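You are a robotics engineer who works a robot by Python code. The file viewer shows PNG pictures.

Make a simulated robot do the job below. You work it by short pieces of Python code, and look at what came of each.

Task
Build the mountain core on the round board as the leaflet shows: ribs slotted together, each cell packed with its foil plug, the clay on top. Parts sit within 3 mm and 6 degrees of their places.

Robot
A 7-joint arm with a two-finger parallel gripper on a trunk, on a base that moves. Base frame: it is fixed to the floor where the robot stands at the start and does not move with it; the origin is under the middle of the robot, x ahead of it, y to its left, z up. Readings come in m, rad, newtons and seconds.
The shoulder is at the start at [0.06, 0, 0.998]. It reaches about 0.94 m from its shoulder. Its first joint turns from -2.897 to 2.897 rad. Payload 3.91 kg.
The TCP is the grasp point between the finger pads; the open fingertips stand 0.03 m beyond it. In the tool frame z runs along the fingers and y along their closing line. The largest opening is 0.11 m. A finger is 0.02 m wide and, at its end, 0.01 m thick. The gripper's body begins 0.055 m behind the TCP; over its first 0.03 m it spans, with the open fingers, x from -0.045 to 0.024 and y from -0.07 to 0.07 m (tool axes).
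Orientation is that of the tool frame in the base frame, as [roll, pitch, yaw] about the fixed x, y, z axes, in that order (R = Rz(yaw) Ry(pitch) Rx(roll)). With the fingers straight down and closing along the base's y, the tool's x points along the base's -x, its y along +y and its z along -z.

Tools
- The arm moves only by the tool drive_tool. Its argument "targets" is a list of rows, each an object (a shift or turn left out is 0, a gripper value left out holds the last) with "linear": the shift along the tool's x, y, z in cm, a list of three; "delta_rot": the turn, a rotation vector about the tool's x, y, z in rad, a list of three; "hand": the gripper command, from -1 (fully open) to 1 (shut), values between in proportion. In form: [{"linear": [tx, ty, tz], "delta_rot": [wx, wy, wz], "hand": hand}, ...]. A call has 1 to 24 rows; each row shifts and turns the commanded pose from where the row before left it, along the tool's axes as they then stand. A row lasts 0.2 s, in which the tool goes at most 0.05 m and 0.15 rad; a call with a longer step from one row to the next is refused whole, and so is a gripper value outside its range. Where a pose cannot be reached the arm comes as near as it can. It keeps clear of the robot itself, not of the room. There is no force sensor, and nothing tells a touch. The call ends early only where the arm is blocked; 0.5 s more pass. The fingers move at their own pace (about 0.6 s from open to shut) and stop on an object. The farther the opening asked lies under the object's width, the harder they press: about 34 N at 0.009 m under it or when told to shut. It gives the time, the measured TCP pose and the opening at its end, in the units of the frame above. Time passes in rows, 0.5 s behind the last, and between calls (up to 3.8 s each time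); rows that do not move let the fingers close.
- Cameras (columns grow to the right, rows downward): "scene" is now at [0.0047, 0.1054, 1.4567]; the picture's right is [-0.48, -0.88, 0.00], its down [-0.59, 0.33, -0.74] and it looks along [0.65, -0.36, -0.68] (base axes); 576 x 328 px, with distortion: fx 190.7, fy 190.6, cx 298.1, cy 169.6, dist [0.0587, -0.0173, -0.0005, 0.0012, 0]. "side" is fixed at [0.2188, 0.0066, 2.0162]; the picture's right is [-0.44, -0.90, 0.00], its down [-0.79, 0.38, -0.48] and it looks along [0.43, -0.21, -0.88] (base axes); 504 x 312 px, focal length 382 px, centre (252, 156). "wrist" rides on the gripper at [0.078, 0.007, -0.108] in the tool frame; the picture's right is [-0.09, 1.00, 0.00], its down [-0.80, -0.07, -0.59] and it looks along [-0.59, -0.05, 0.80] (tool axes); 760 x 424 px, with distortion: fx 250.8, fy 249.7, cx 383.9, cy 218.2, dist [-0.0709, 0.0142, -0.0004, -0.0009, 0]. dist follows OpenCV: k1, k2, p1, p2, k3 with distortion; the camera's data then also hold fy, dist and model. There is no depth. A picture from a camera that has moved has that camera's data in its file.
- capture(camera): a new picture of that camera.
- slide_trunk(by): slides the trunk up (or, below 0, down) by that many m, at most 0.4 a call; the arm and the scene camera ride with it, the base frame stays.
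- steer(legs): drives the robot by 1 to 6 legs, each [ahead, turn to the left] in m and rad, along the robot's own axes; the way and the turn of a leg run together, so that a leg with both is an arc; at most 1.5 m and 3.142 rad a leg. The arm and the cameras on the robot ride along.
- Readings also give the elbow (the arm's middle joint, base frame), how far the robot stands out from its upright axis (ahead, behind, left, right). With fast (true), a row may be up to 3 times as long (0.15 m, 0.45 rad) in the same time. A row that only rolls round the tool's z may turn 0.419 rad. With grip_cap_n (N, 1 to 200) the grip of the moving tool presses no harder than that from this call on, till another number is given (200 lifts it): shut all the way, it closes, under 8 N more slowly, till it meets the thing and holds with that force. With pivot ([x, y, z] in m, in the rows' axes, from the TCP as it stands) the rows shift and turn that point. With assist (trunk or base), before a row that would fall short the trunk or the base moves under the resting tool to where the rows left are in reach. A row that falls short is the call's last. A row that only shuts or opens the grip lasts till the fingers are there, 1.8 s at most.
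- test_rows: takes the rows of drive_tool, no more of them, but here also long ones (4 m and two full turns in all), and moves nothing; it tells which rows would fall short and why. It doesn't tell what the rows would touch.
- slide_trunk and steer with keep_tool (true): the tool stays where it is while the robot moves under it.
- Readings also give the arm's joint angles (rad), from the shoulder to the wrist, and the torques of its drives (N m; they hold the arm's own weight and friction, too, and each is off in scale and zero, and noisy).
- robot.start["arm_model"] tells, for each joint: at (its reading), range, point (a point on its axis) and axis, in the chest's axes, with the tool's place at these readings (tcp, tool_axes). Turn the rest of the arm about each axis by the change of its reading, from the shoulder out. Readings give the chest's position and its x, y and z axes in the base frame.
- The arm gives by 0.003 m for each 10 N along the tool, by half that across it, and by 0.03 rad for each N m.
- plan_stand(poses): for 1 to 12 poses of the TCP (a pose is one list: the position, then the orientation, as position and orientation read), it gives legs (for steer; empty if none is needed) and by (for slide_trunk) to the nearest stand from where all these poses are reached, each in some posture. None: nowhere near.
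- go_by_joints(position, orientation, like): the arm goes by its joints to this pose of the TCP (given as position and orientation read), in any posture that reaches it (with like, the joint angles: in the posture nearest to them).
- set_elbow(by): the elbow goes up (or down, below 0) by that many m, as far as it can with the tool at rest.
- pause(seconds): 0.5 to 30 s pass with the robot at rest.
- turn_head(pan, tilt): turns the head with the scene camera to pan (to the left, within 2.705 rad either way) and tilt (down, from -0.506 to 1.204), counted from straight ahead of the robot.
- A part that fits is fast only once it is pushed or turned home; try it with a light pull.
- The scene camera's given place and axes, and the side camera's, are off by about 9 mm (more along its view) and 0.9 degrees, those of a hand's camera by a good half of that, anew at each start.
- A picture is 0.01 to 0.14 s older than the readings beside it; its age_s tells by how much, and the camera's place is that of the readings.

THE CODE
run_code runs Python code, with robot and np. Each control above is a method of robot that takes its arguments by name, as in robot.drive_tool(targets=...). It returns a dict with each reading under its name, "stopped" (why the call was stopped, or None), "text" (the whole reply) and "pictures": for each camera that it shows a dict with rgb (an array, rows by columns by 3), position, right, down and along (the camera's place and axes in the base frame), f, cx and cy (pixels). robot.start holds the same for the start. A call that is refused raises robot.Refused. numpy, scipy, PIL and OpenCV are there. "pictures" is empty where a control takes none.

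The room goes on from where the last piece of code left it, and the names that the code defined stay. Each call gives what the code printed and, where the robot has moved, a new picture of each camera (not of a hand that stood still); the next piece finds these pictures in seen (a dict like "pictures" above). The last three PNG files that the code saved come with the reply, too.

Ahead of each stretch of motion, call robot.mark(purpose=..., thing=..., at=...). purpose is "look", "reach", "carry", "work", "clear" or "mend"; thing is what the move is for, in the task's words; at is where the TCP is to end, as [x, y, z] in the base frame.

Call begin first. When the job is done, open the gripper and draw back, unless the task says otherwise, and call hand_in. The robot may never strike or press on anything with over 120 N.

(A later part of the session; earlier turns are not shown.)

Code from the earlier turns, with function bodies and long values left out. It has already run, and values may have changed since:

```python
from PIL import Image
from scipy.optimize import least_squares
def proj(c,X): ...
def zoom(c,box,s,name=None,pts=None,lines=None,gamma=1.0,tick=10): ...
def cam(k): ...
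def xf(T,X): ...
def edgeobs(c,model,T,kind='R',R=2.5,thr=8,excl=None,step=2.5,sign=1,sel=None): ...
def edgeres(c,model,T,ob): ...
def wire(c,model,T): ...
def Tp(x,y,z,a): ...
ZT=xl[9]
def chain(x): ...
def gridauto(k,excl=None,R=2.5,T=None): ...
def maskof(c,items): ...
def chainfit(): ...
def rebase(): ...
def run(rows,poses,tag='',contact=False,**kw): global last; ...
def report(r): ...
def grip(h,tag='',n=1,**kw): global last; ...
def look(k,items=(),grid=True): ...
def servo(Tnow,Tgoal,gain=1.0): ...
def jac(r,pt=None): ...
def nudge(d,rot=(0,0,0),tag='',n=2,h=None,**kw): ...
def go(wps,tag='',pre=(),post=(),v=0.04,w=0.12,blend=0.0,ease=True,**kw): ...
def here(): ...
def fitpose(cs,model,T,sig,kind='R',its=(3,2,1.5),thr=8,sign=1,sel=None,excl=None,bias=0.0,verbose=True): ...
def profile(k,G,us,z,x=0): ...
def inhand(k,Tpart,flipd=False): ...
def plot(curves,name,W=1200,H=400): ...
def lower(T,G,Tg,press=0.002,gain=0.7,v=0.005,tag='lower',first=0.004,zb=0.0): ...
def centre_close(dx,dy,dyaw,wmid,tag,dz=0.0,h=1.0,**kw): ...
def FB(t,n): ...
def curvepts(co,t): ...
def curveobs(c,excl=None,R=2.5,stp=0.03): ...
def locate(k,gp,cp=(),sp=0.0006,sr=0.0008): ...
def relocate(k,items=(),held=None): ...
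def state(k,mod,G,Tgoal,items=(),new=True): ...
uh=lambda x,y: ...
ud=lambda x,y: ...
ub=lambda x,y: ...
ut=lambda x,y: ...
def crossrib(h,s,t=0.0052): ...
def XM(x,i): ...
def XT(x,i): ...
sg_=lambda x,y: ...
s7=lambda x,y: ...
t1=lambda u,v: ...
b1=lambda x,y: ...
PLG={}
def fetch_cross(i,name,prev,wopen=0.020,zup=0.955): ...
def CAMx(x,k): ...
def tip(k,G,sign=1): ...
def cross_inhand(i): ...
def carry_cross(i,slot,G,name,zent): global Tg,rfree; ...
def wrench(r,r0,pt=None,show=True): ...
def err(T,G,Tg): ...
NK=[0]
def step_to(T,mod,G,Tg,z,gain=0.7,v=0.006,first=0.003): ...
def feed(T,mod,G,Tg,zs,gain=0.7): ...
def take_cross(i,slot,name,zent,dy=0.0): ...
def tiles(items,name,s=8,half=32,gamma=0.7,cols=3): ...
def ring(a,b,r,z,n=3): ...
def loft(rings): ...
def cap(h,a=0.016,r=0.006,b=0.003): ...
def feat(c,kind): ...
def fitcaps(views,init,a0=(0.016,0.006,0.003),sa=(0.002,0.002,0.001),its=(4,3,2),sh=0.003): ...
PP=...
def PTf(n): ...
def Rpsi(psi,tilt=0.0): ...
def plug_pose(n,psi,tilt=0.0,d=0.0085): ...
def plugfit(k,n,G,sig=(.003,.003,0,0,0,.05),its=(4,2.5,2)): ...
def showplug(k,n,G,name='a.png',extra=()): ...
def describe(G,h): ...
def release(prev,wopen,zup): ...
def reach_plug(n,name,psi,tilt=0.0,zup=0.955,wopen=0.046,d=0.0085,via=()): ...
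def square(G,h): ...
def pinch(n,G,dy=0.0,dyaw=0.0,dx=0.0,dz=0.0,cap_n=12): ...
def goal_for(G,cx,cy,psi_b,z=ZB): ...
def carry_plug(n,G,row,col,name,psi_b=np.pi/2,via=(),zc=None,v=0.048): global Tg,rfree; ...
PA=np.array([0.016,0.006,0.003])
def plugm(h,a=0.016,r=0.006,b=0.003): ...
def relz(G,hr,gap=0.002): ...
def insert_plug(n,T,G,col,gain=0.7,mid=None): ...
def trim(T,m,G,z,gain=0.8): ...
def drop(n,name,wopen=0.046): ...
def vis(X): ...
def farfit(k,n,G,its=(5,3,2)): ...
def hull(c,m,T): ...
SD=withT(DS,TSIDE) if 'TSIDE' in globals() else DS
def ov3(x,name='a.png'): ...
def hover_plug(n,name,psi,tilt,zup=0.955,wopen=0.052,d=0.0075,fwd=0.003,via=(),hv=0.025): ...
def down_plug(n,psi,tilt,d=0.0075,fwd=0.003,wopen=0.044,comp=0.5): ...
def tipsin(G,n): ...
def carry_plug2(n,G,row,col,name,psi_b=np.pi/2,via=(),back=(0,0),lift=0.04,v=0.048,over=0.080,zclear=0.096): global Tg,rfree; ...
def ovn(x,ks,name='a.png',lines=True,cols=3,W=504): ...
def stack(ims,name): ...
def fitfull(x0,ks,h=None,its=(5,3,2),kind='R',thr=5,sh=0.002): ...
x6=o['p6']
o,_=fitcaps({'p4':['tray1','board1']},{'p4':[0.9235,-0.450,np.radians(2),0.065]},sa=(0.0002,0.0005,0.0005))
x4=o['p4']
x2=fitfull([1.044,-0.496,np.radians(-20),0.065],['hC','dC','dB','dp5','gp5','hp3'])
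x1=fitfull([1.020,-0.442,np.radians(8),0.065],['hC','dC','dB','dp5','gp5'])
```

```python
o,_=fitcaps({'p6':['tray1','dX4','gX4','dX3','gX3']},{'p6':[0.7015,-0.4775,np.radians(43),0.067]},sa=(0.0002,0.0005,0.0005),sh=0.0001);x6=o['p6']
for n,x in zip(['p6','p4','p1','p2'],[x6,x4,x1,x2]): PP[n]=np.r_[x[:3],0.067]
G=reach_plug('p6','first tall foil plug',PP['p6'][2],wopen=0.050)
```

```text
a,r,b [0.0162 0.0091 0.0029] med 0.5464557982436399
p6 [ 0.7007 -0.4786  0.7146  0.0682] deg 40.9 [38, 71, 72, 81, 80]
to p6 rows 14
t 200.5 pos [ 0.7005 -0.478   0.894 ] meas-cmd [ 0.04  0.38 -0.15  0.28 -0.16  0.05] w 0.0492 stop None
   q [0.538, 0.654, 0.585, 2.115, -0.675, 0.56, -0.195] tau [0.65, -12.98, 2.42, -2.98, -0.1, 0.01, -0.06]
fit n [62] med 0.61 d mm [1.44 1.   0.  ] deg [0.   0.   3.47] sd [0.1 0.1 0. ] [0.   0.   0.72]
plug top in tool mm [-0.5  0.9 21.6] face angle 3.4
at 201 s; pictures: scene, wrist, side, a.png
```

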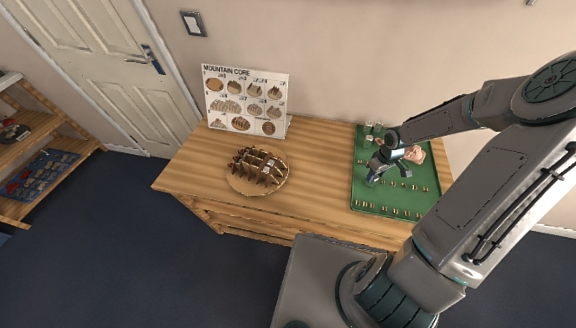

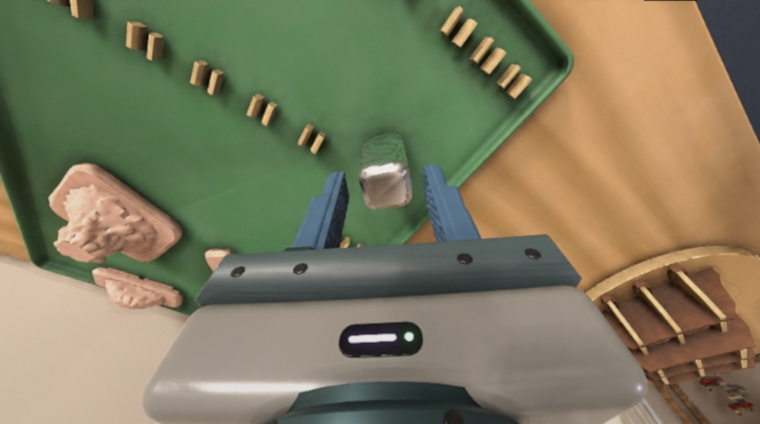

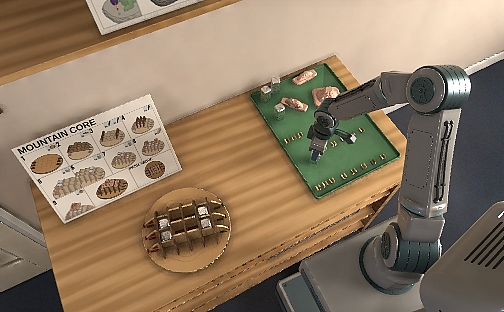

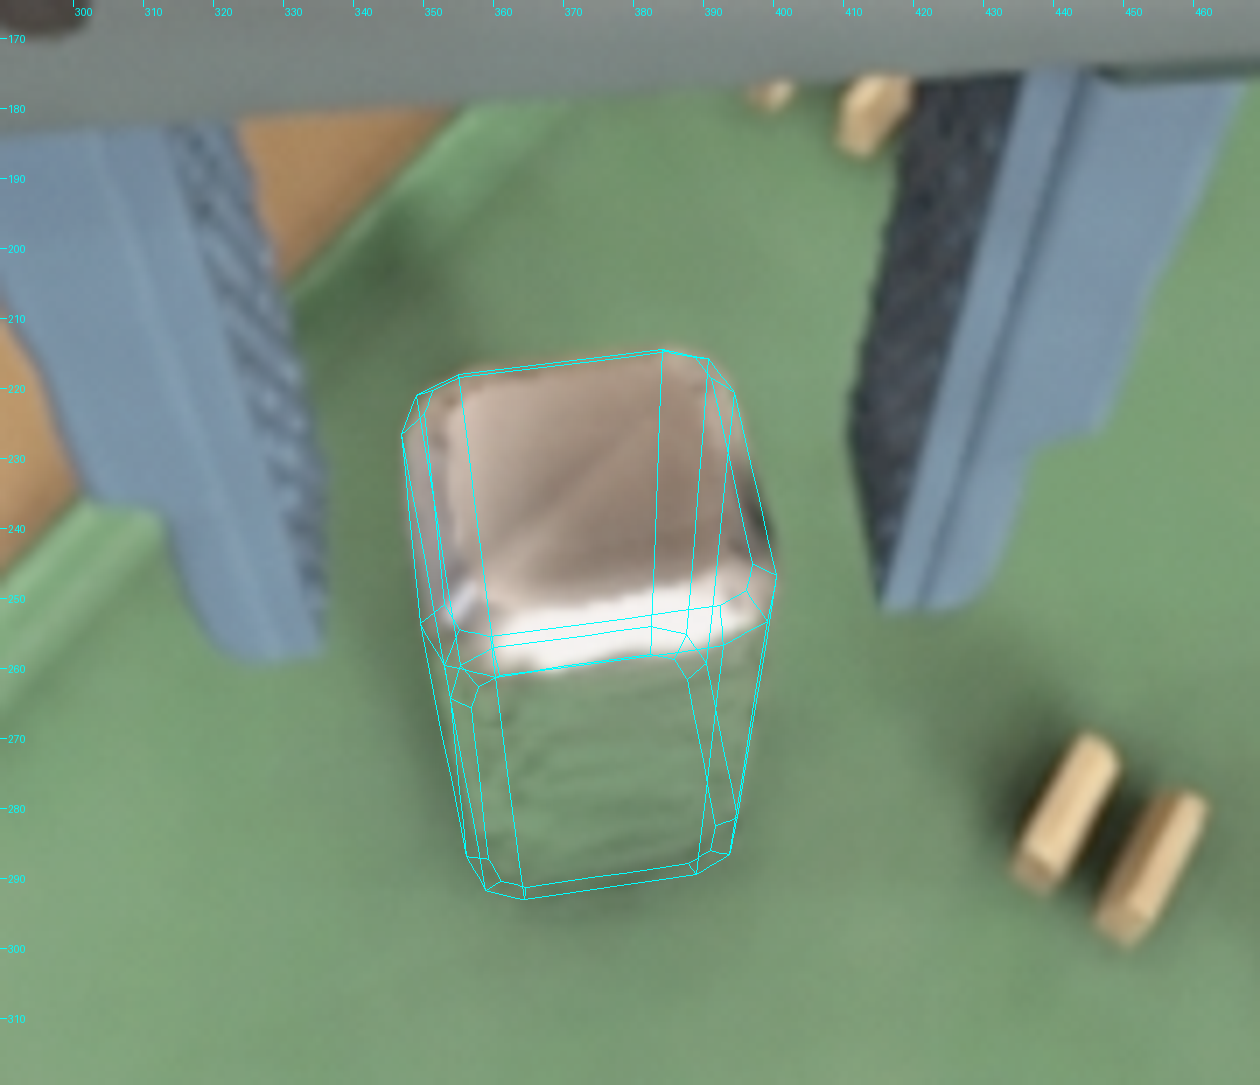

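```python
G=pinch('p6',G,dy=0.0008,dyaw=-0.055);describe(G,0.067)
```

```text
pinch rows 3
t 202.4 pos [ 0.7029 -0.4774  0.8954] meas-cmd [ 1.84  0.22  1.07  0.19 -0.09  0.13] w 0.0323 stop None
   q [0.548, 0.656, 0.599, 2.115, -0.686, 0.567, -0.243] tau [0.33, -12.7, 2.72, -2.93, 0.08, 0.05, 0.03]
fit n [40] med 0.65 d mm [ 0.65 -3.33  0.  ] deg [0. 0. 0.] sd [0.13 0.12 0.  ] [0. 0. 0.]
plug top in tool mm [-0.7 -3.3 22.5] face angle 0.0
plug top in tool mm [-0.   0.  22.5] face angle 0.0
at 202 s; pictures: scene, wrist, side, a.png
```

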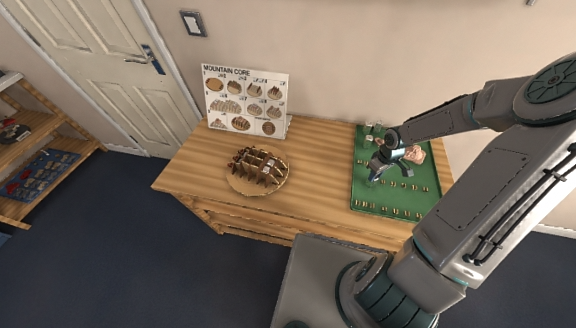

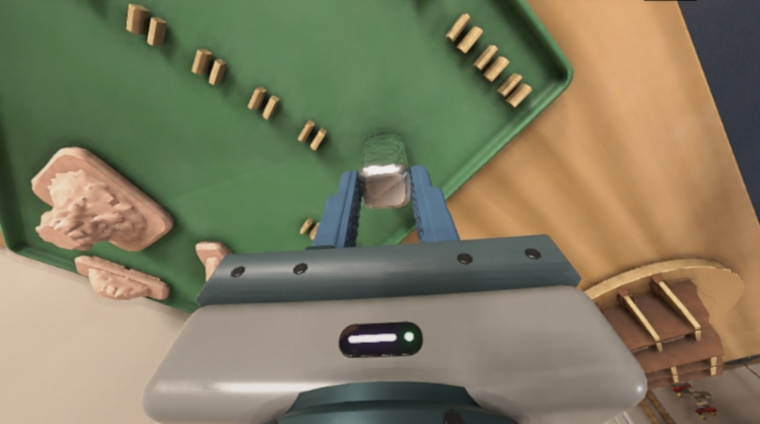

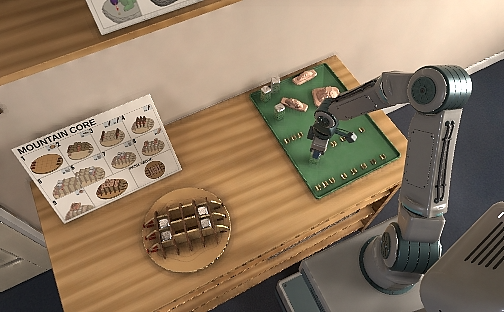

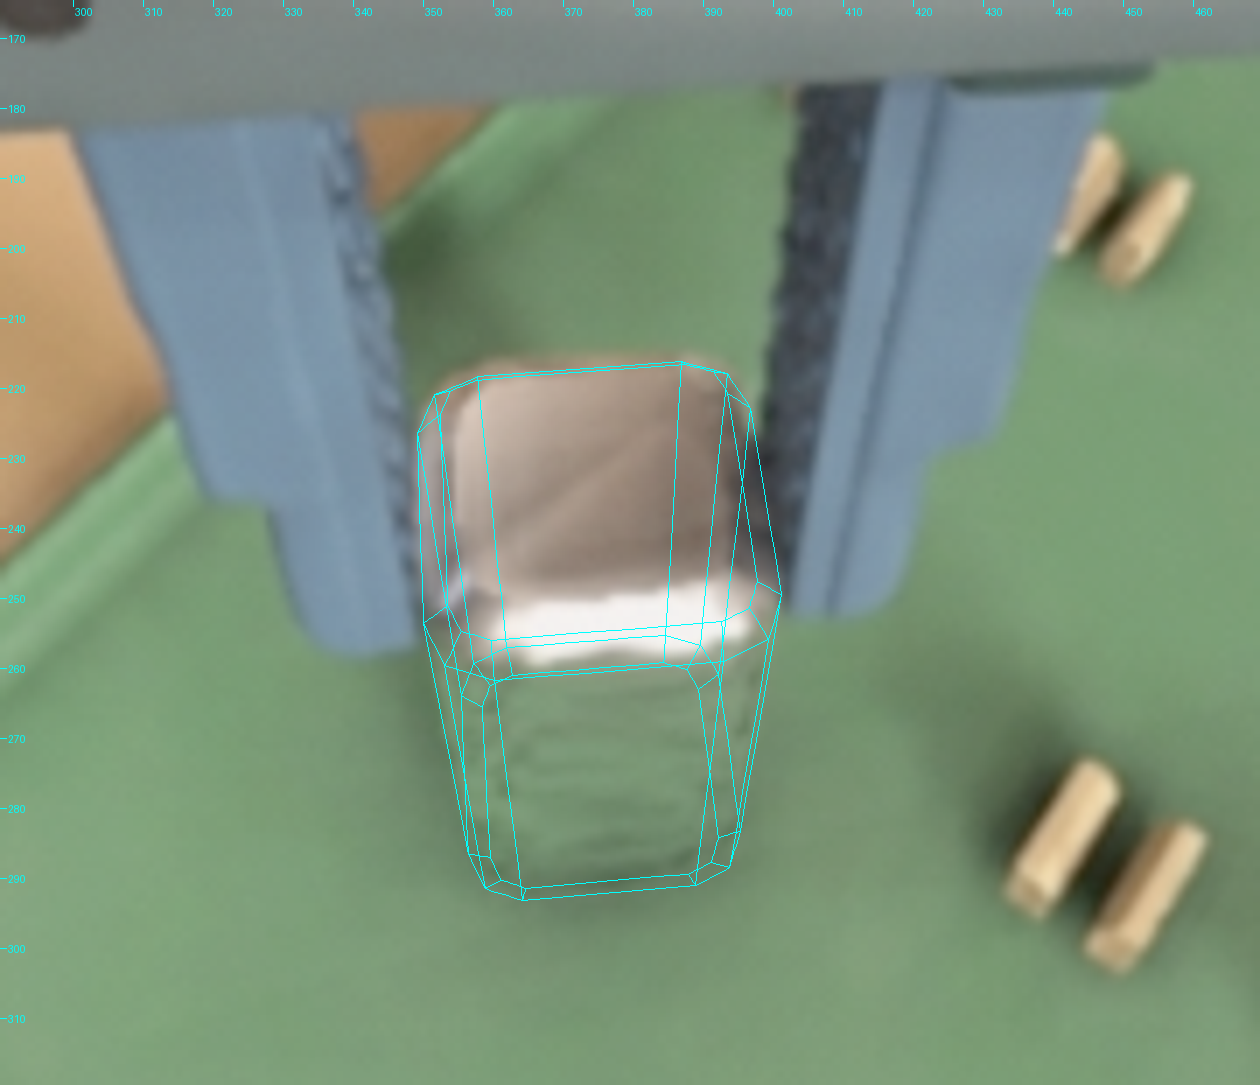

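```python
G[0,3]-=0.0010
T=carry_plug2('p6',G,-0.5,0.5,'first tall foil plug',over=0.084,zclear=0.098)
```

```text
carry rows 16
t 206.1 pos [0.6475 0.0474 0.9908] meas-cmd [-1.05  0.32  1.17  0.12 -0.05  0.15] w 0.0323 stop None
   q [-0.494, 0.932, 0.82, 1.319, -0.688, 1.173, -0.058] tau [0.73, -17.66, 4.45, -4.42, -0.01, -0.02, 0.03]
locate n 0 163 med px 0.2 shift [-0.12  0.31 -0.16  0.01  0.01  0.  ]
part - goal (mm, deg; board axes) [-0.87  0.33 85.65  0.18 -0.01  0.17]
at 206 s; pictures: scene, wrist, side, a.png, b.png
```

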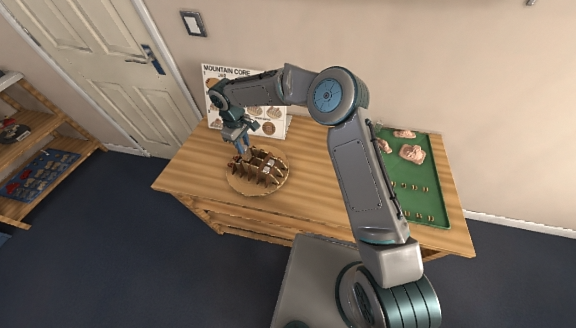

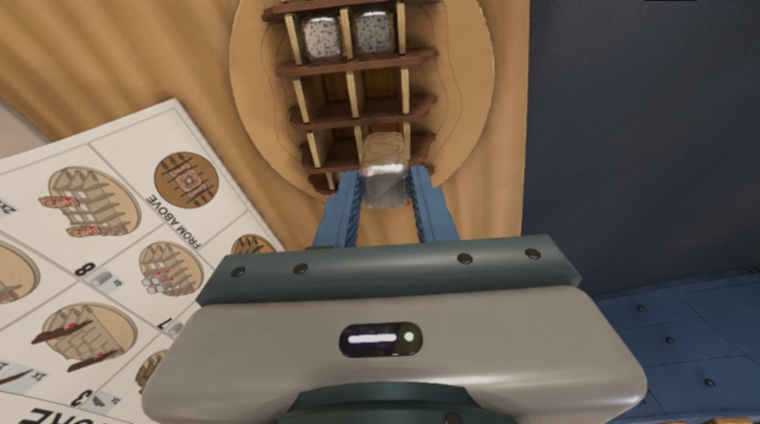

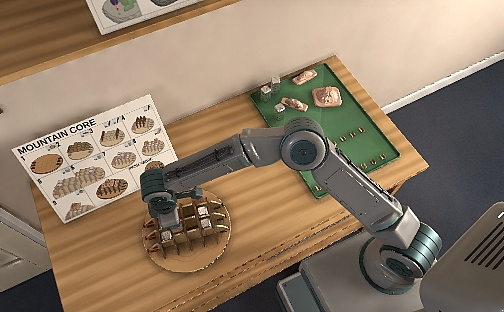

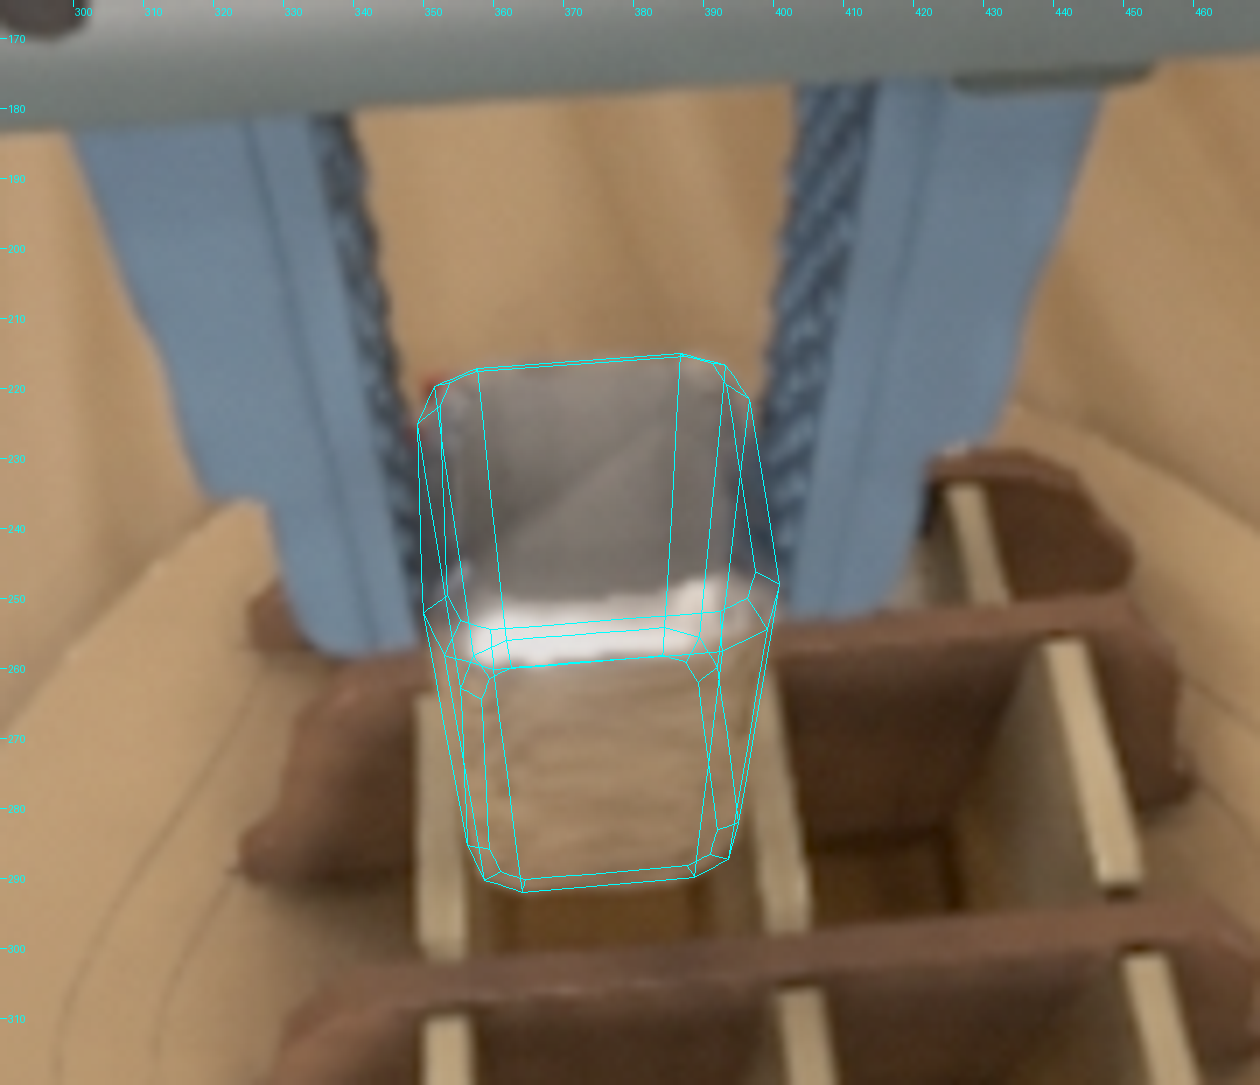

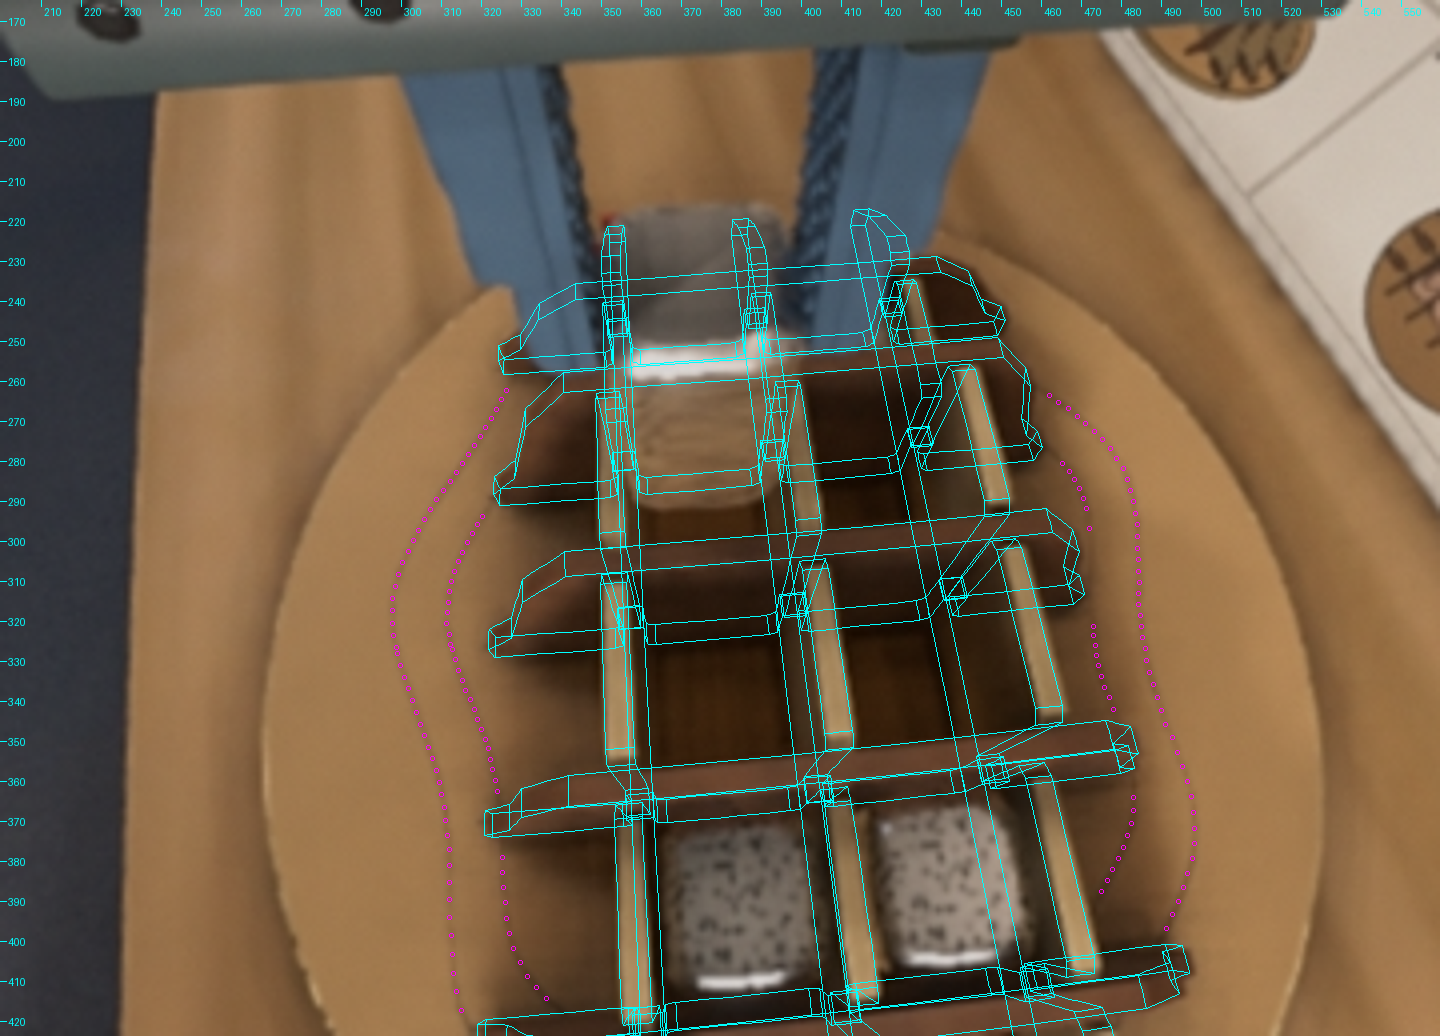

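```python
T=insert_plug('p6',T,G,0.5,gain=0.3)
```

```text
release height 0.018042026951732626
down rows 7
t 207.9 pos [0.649  0.0485 0.9227] meas-cmd [ 0.9   1.74  0.16  0.11 -0.    0.2 ] w 0.0323 stop None
   q [-0.51, 1.026, 0.778, 1.344, -0.75, 1.07, -0.024] tau [0.63, -18.59, 4.37, -4.04, 0.07, -0.09, 0.02]
locate n 0 131 med px 0.23 shift [ 0.11  0.08 -0.8   0.03  0.   -0.02]
part - goal (mm, deg; board axes) [ 1.08  2.33 16.5   0.1   0.02  0.12]
force on tool (board axes) [ 0.32  0.26 -0.79 -0.12  0.02 -0.01]
fit n [44] med 0.16 d mm [ 0.49 -0.01  0.  ] deg [0. 0. 0.] sd [0.07 0.27 0.  ] [0. 0. 0.]
plug top in tool mm [-1.5 -0.  22.5] face angle 0.0
at 208 s; pictures: scene, wrist, side, a.png
```

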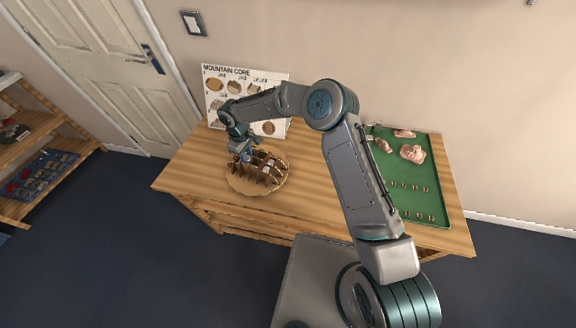

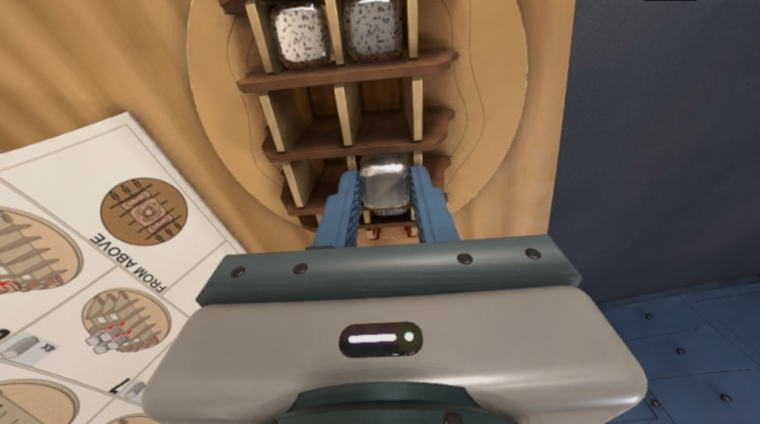

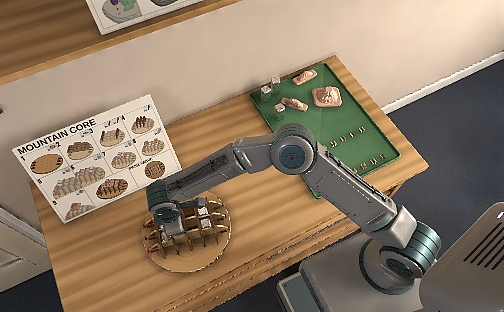

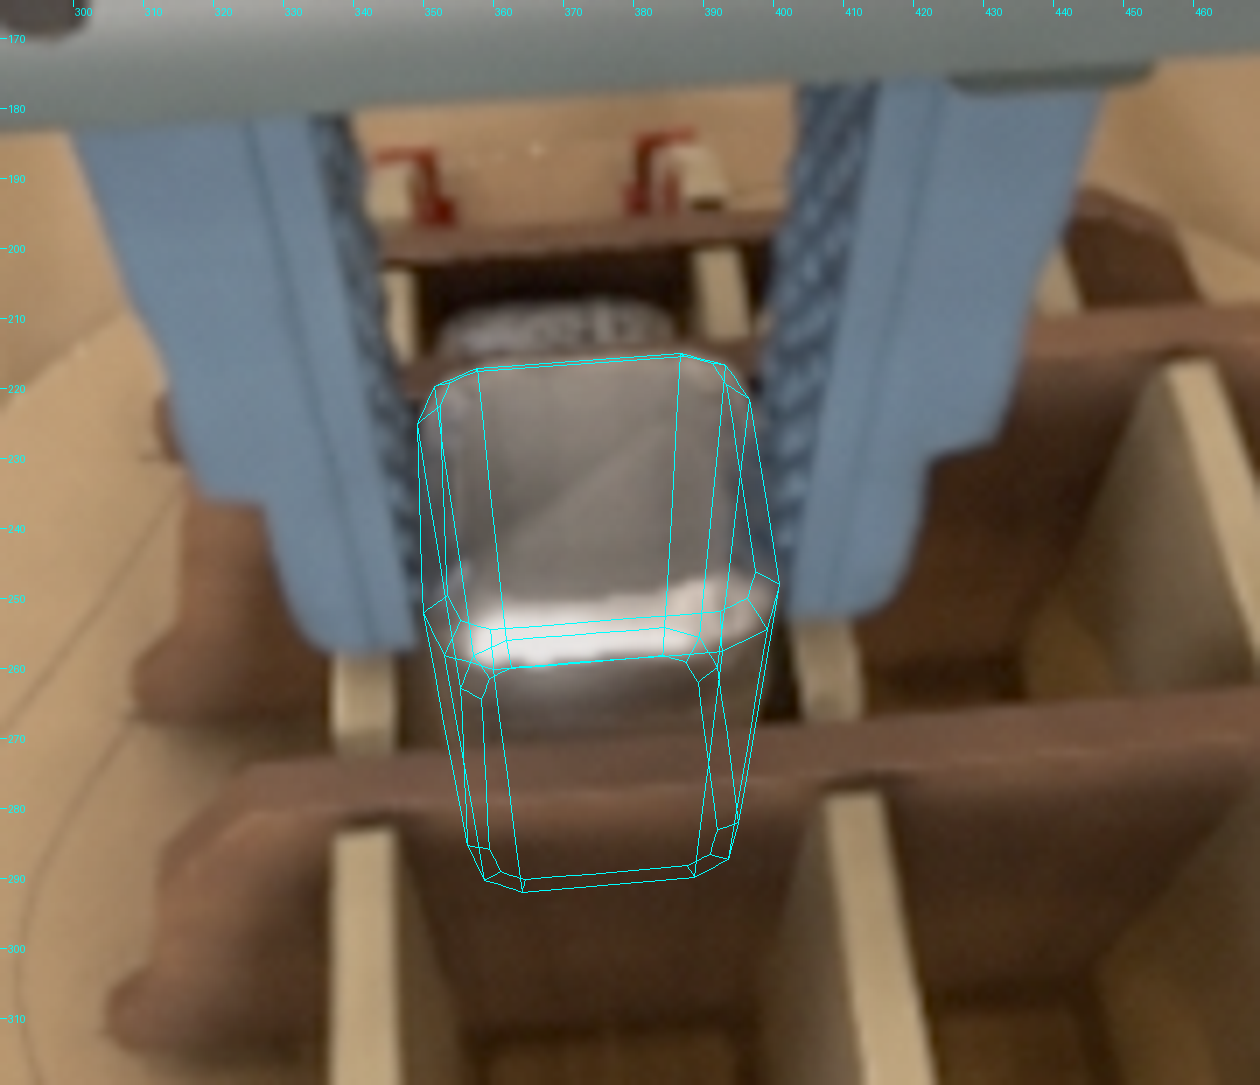

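```python
T=trim(T,plugm(0.067,*PA),G,0.0172,gain=0.85);showplug('s%d'%NK[0],'p6',G)
```

```text
t 208.8 pos [0.649  0.0463 0.9229] meas-cmd [ 1.56  1.34  0.02  0.17 -0.01  0.24] w 0.0323 stop None
   q [-0.504, 1.019, 0.78, 1.358, -0.75, 1.063, -0.021] tau [0.5, -18.27, 4.47, -4.11, 0.06, 0.04, -0.03]
locate n 0 128 med px 0.21 shift [-0.67 -0.14 -0.46  0.02  0.01 -0.03]
part - goal (mm, deg; board axes) [ 0.11  0.09 17.21  0.21 -0.01  0.15]
at 209 s; pictures: scene, wrist, side, a.png
```

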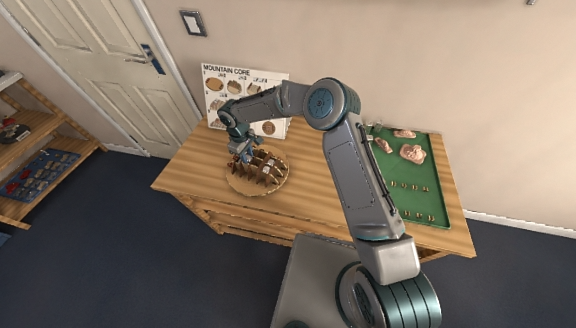

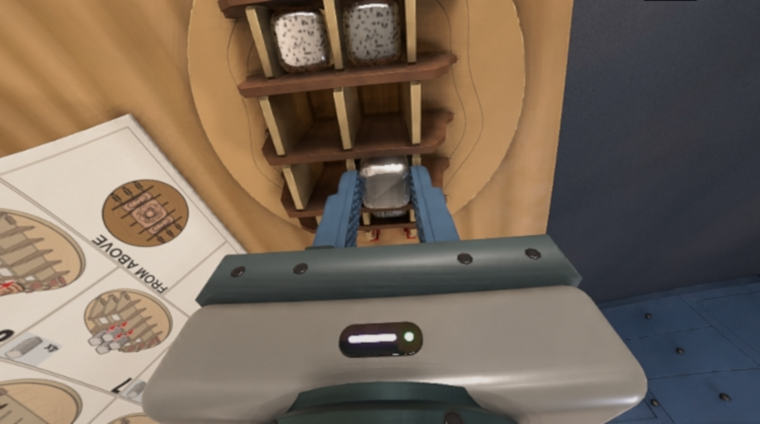

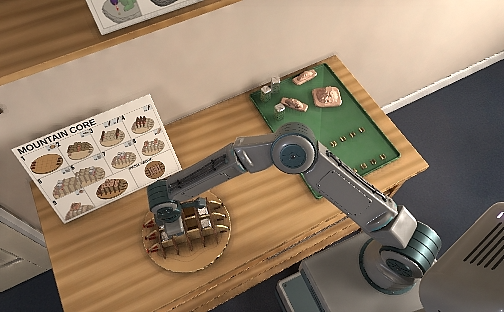

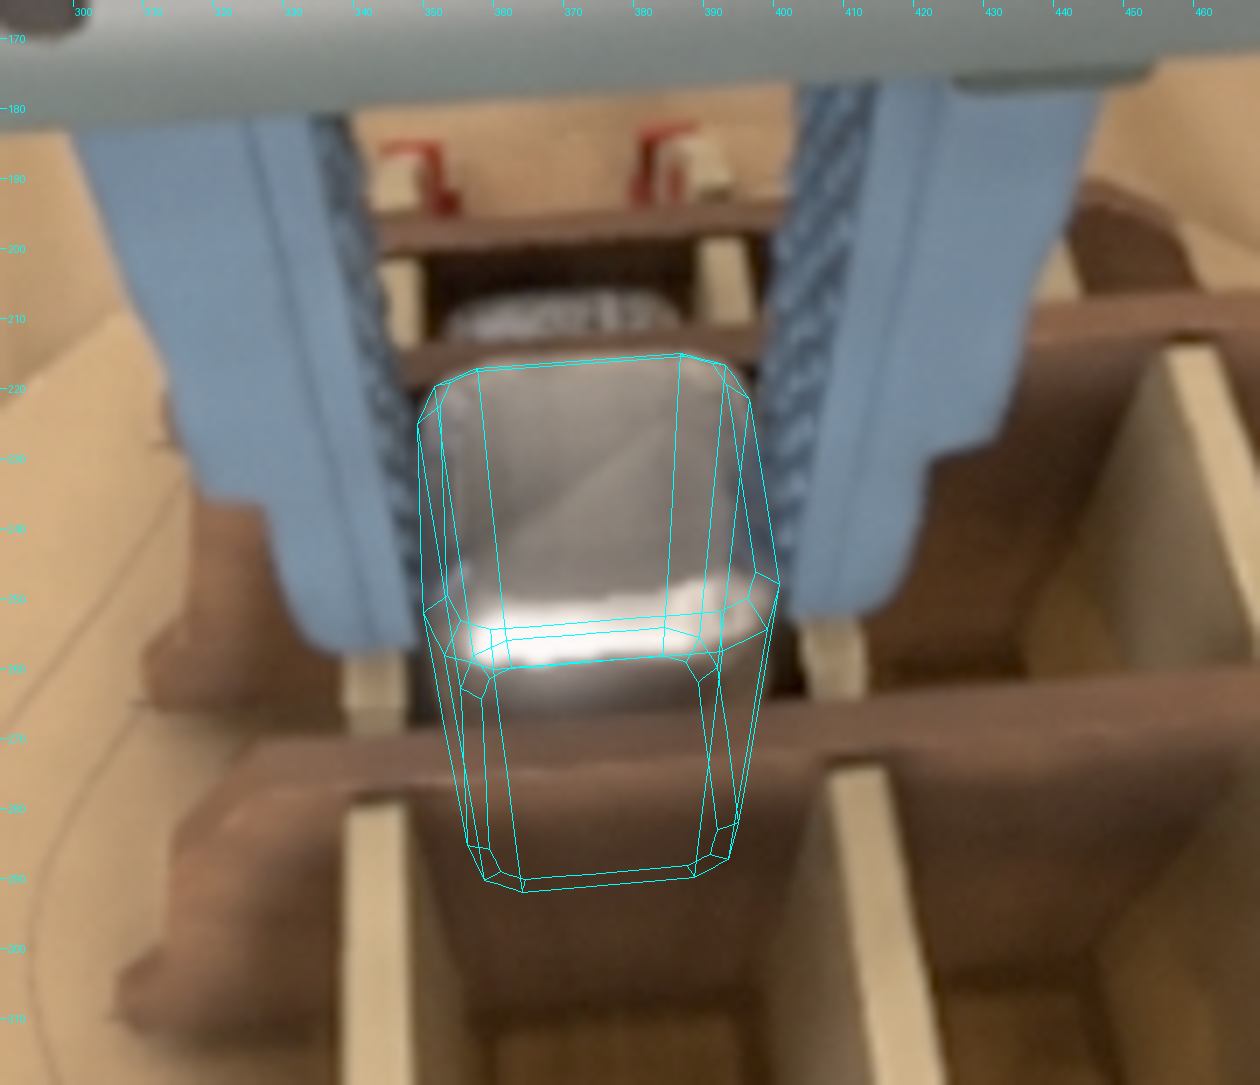

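```python
drop('p6','first tall foil plug');Image.open('a.png').save('c.png')
G=reach_plug('p4','second tall foil plug',PP['p4'][2]+np.pi/2,wopen=0.050)
```

```text
t 209.3 pos [0.6491 0.0466 0.9228] meas-cmd [ 2.16  1.41 -0.06  0.16 -0.06  0.18] w 0.0459 stop None
   q [-0.504, 1.019, 0.778, 1.356, -0.75, 1.063, -0.021] tau [0.42, -17.76, 4.49, -4.39, 0.04, 0.02, 0.03]
locate n 0 125 med px 0.22 shift [-1.06 -0.01 -0.5   0.02  0.01 -0.03]
to p4 rows 16
t 213.0 pos [ 0.9261 -0.4492  0.8952] meas-cmd [ 3.92  0.44  0.47  0.05 -0.06  0.09] w 0.0504 stop None
   q [0.389, 1.155, 0.82, 1.187, -0.833, 1.127, -1.244] tau [0.62, -19.38, 4.81, -3.64, -0.09, 0.0, 0.07]
fit n [62] med 0.51 d mm [-0.34 -0.4   0.  ] deg [ 0.    0.   -3.57] sd [0.09 0.12 0.  ] [0.   0.   0.79]
plug top in tool mm [ 0.   3.8 22.5] face angle -3.7
at 213 s; pictures: scene, wrist, side, c.png, a.png
```

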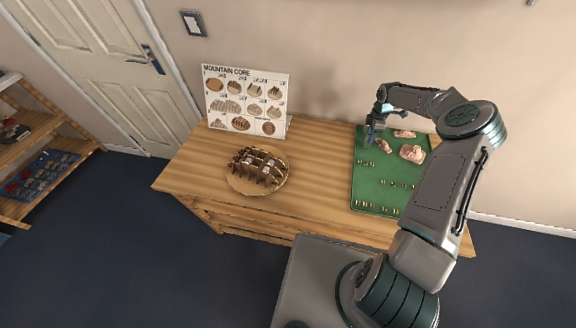

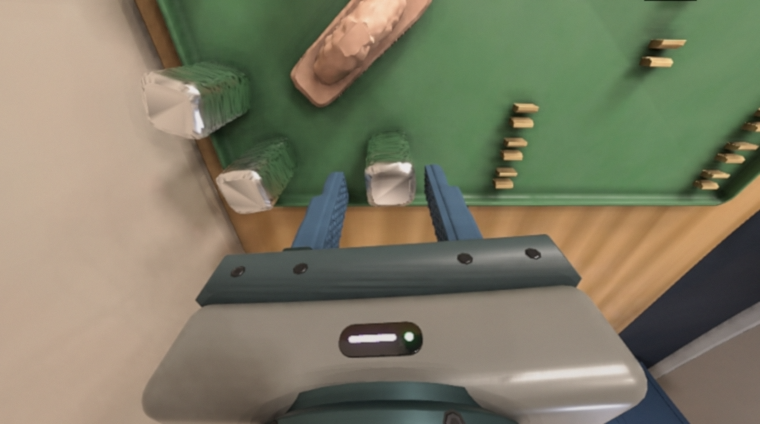

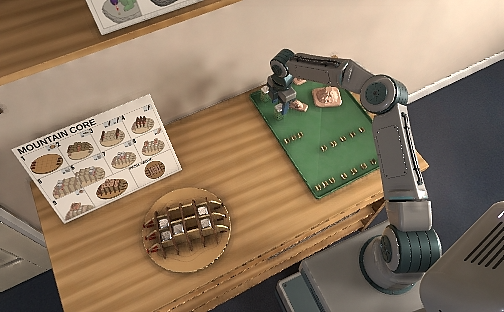

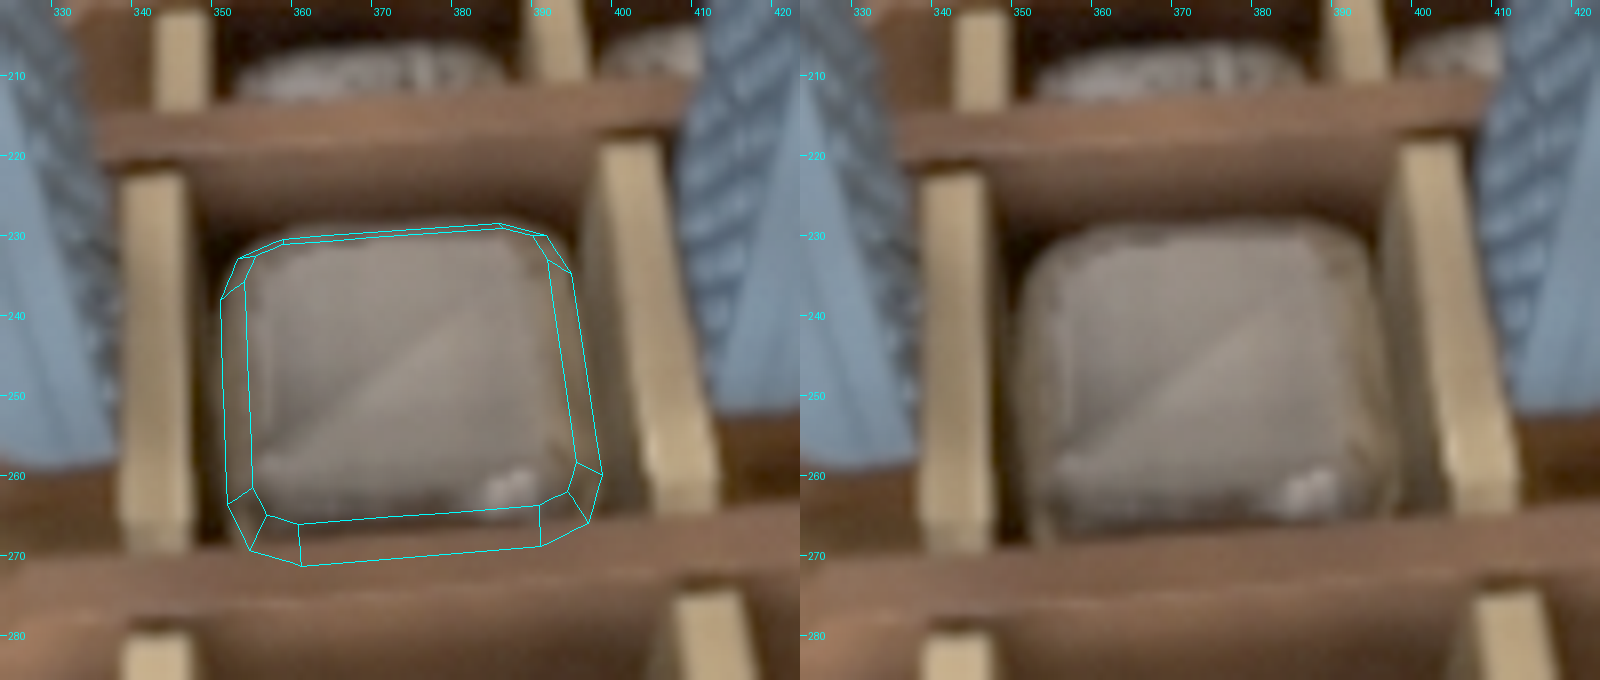

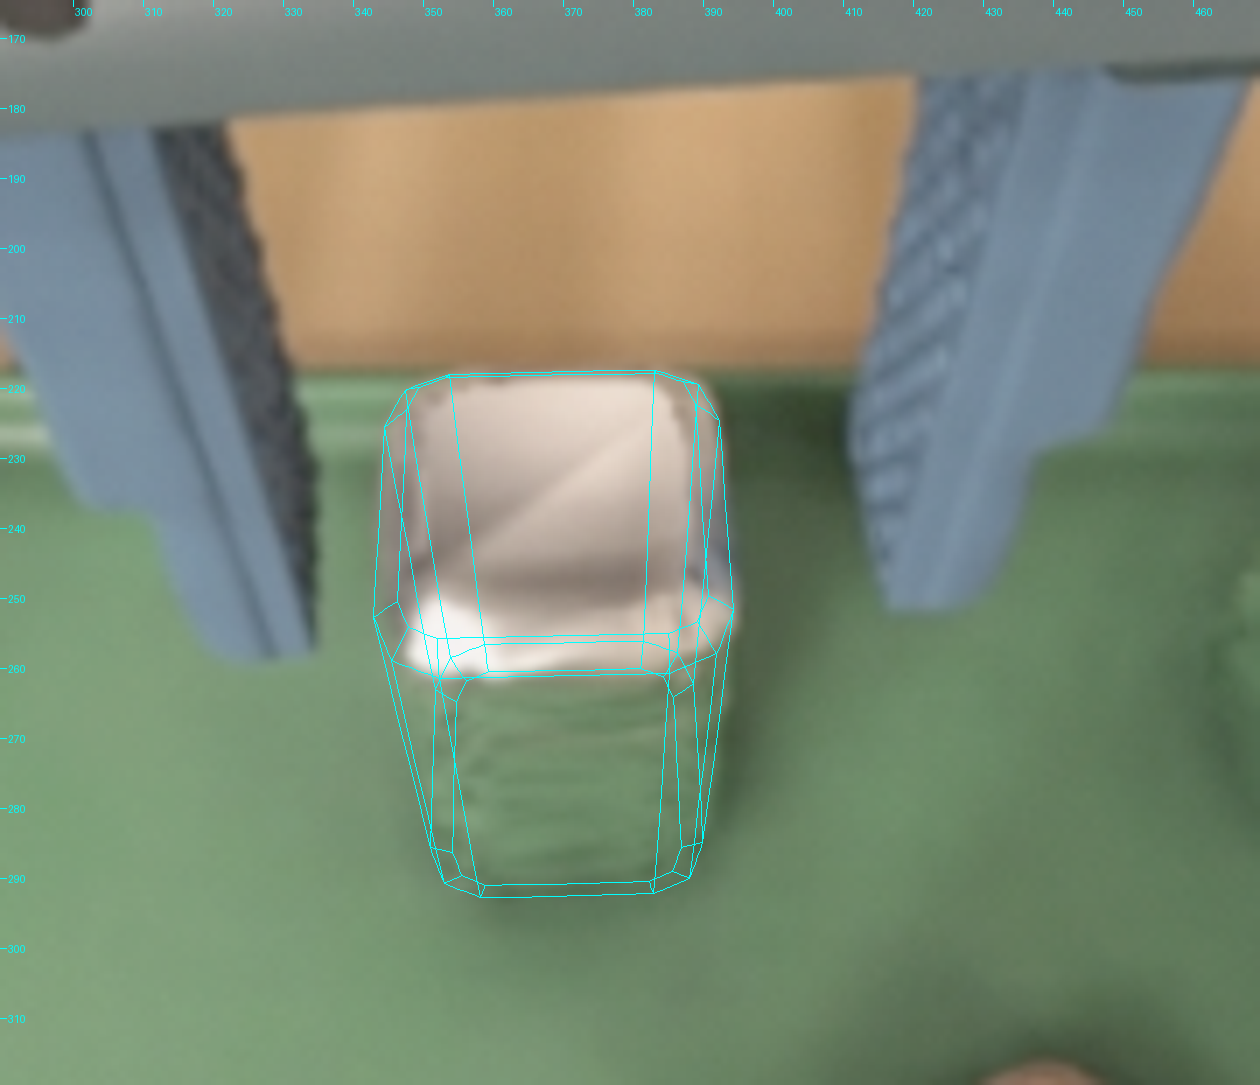

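```python
G=pinch('p4',G,dy=0.0034,dyaw=0.06,dz=0.001);describe(G,0.067)
```

```text
pinch rows 3
t 215.0 pos [ 0.9205 -0.4497  0.8945] meas-cmd [ 2.23  0.66  0.39 -0.03  0.01  0.13] w 0.0319 stop None
   q [0.389, 1.143, 0.806, 1.21, -0.824, 1.112, -1.18] tau [0.26, -18.5, 4.43, -4.27, 0.02, 0.12, -0.01]
fit n [38] med 0.9 d mm [ 0.36 -0.33  0.  ] deg [0. 0. 0.] sd [0.6  0.13 0.  ] [0. 0. 0.]
plug top in tool mm [ 1.6 -0.4 21.2] face angle 0.0
plug top in tool mm [ 1.2  0.  21.2] face angle 0.0
at 215 s; pictures: scene, wrist, side, a.png
```

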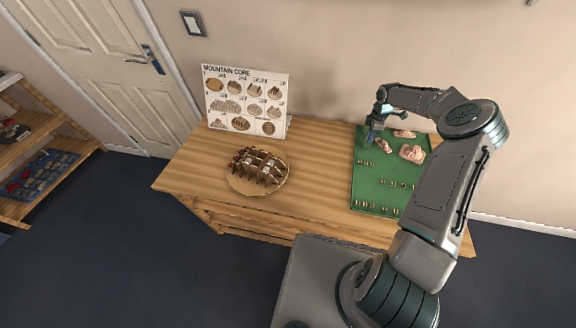

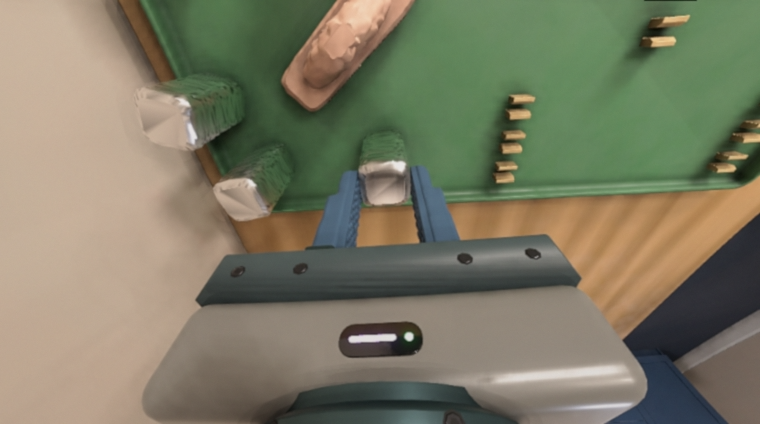

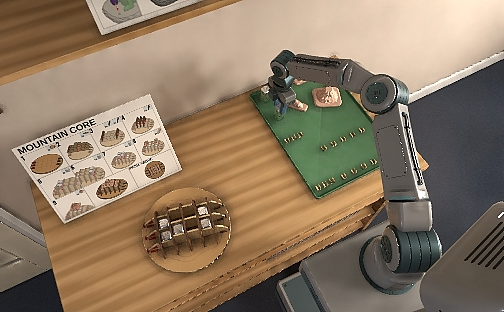

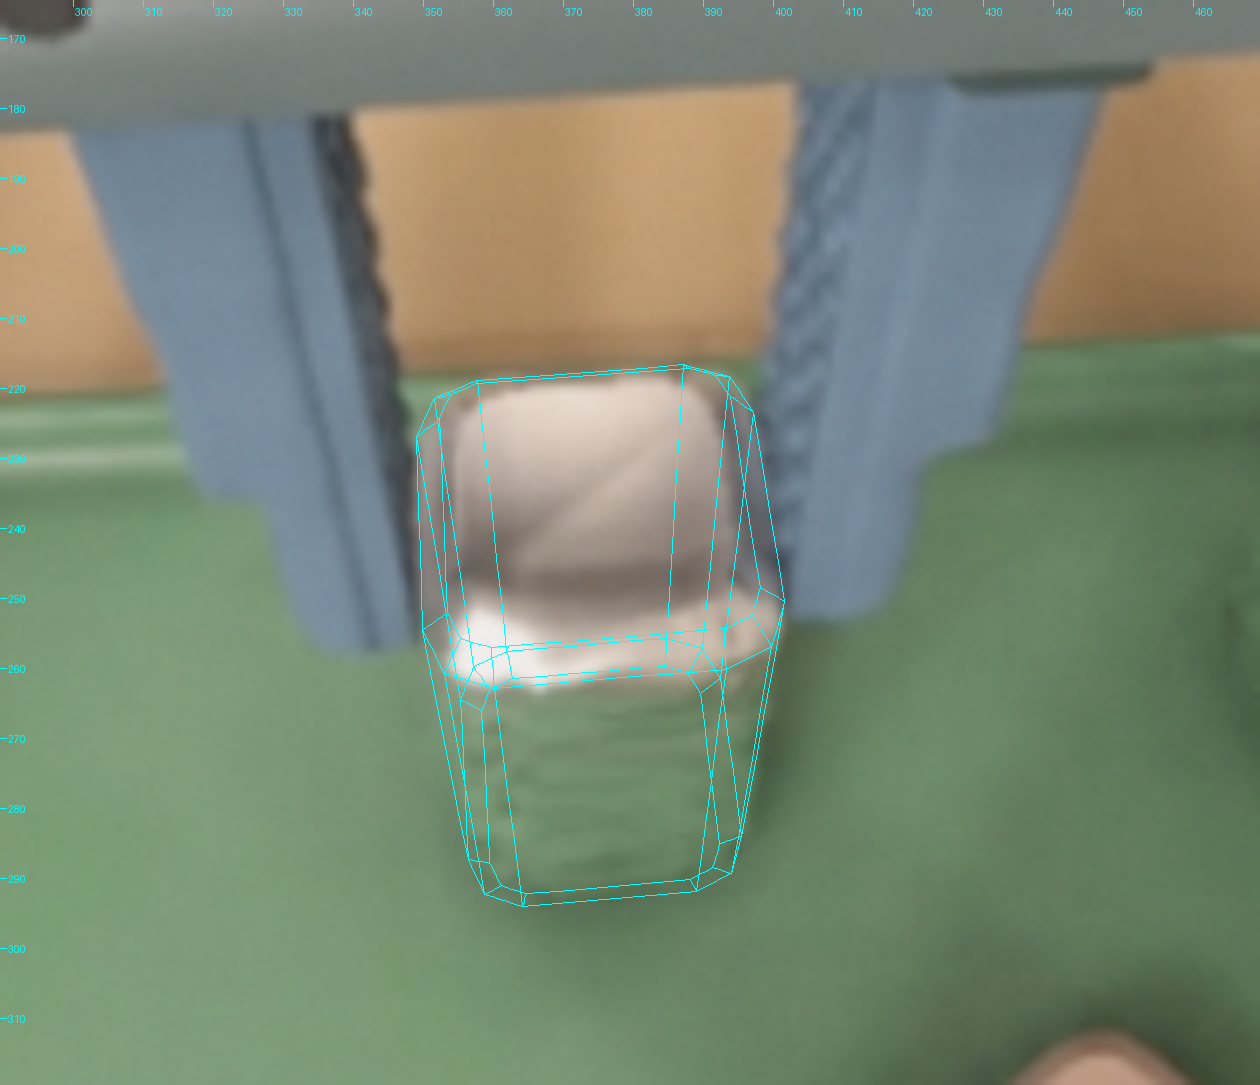

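```python
T=carry_plug2('p4',G,0.5,0.5,'second tall foil plug',over=0.084,zclear=0.098)
```

```text
carry rows 17
t 218.9 pos [0.6897 0.0435 0.9903] meas-cmd [-0.31  2.09  0.42  0.09  0.24  0.58] w 0.0319 stop None
   q [-0.482, 0.997, 0.82, 1.187, -0.703, 1.236, -0.152] tau [0.58, -18.47, 4.22, -4.34, 0.02, -0.02, -0.03]
locate n 0 162 med px 0.2 shift [ 0.79 -0.07  0.16  0.01 -0.01 -0.01]
part - goal (mm, deg; board axes) [-0.37  2.06 84.71  0.05  0.23  0.51]
at 219 s; pictures: scene, wrist, side, a.png, b.png
```

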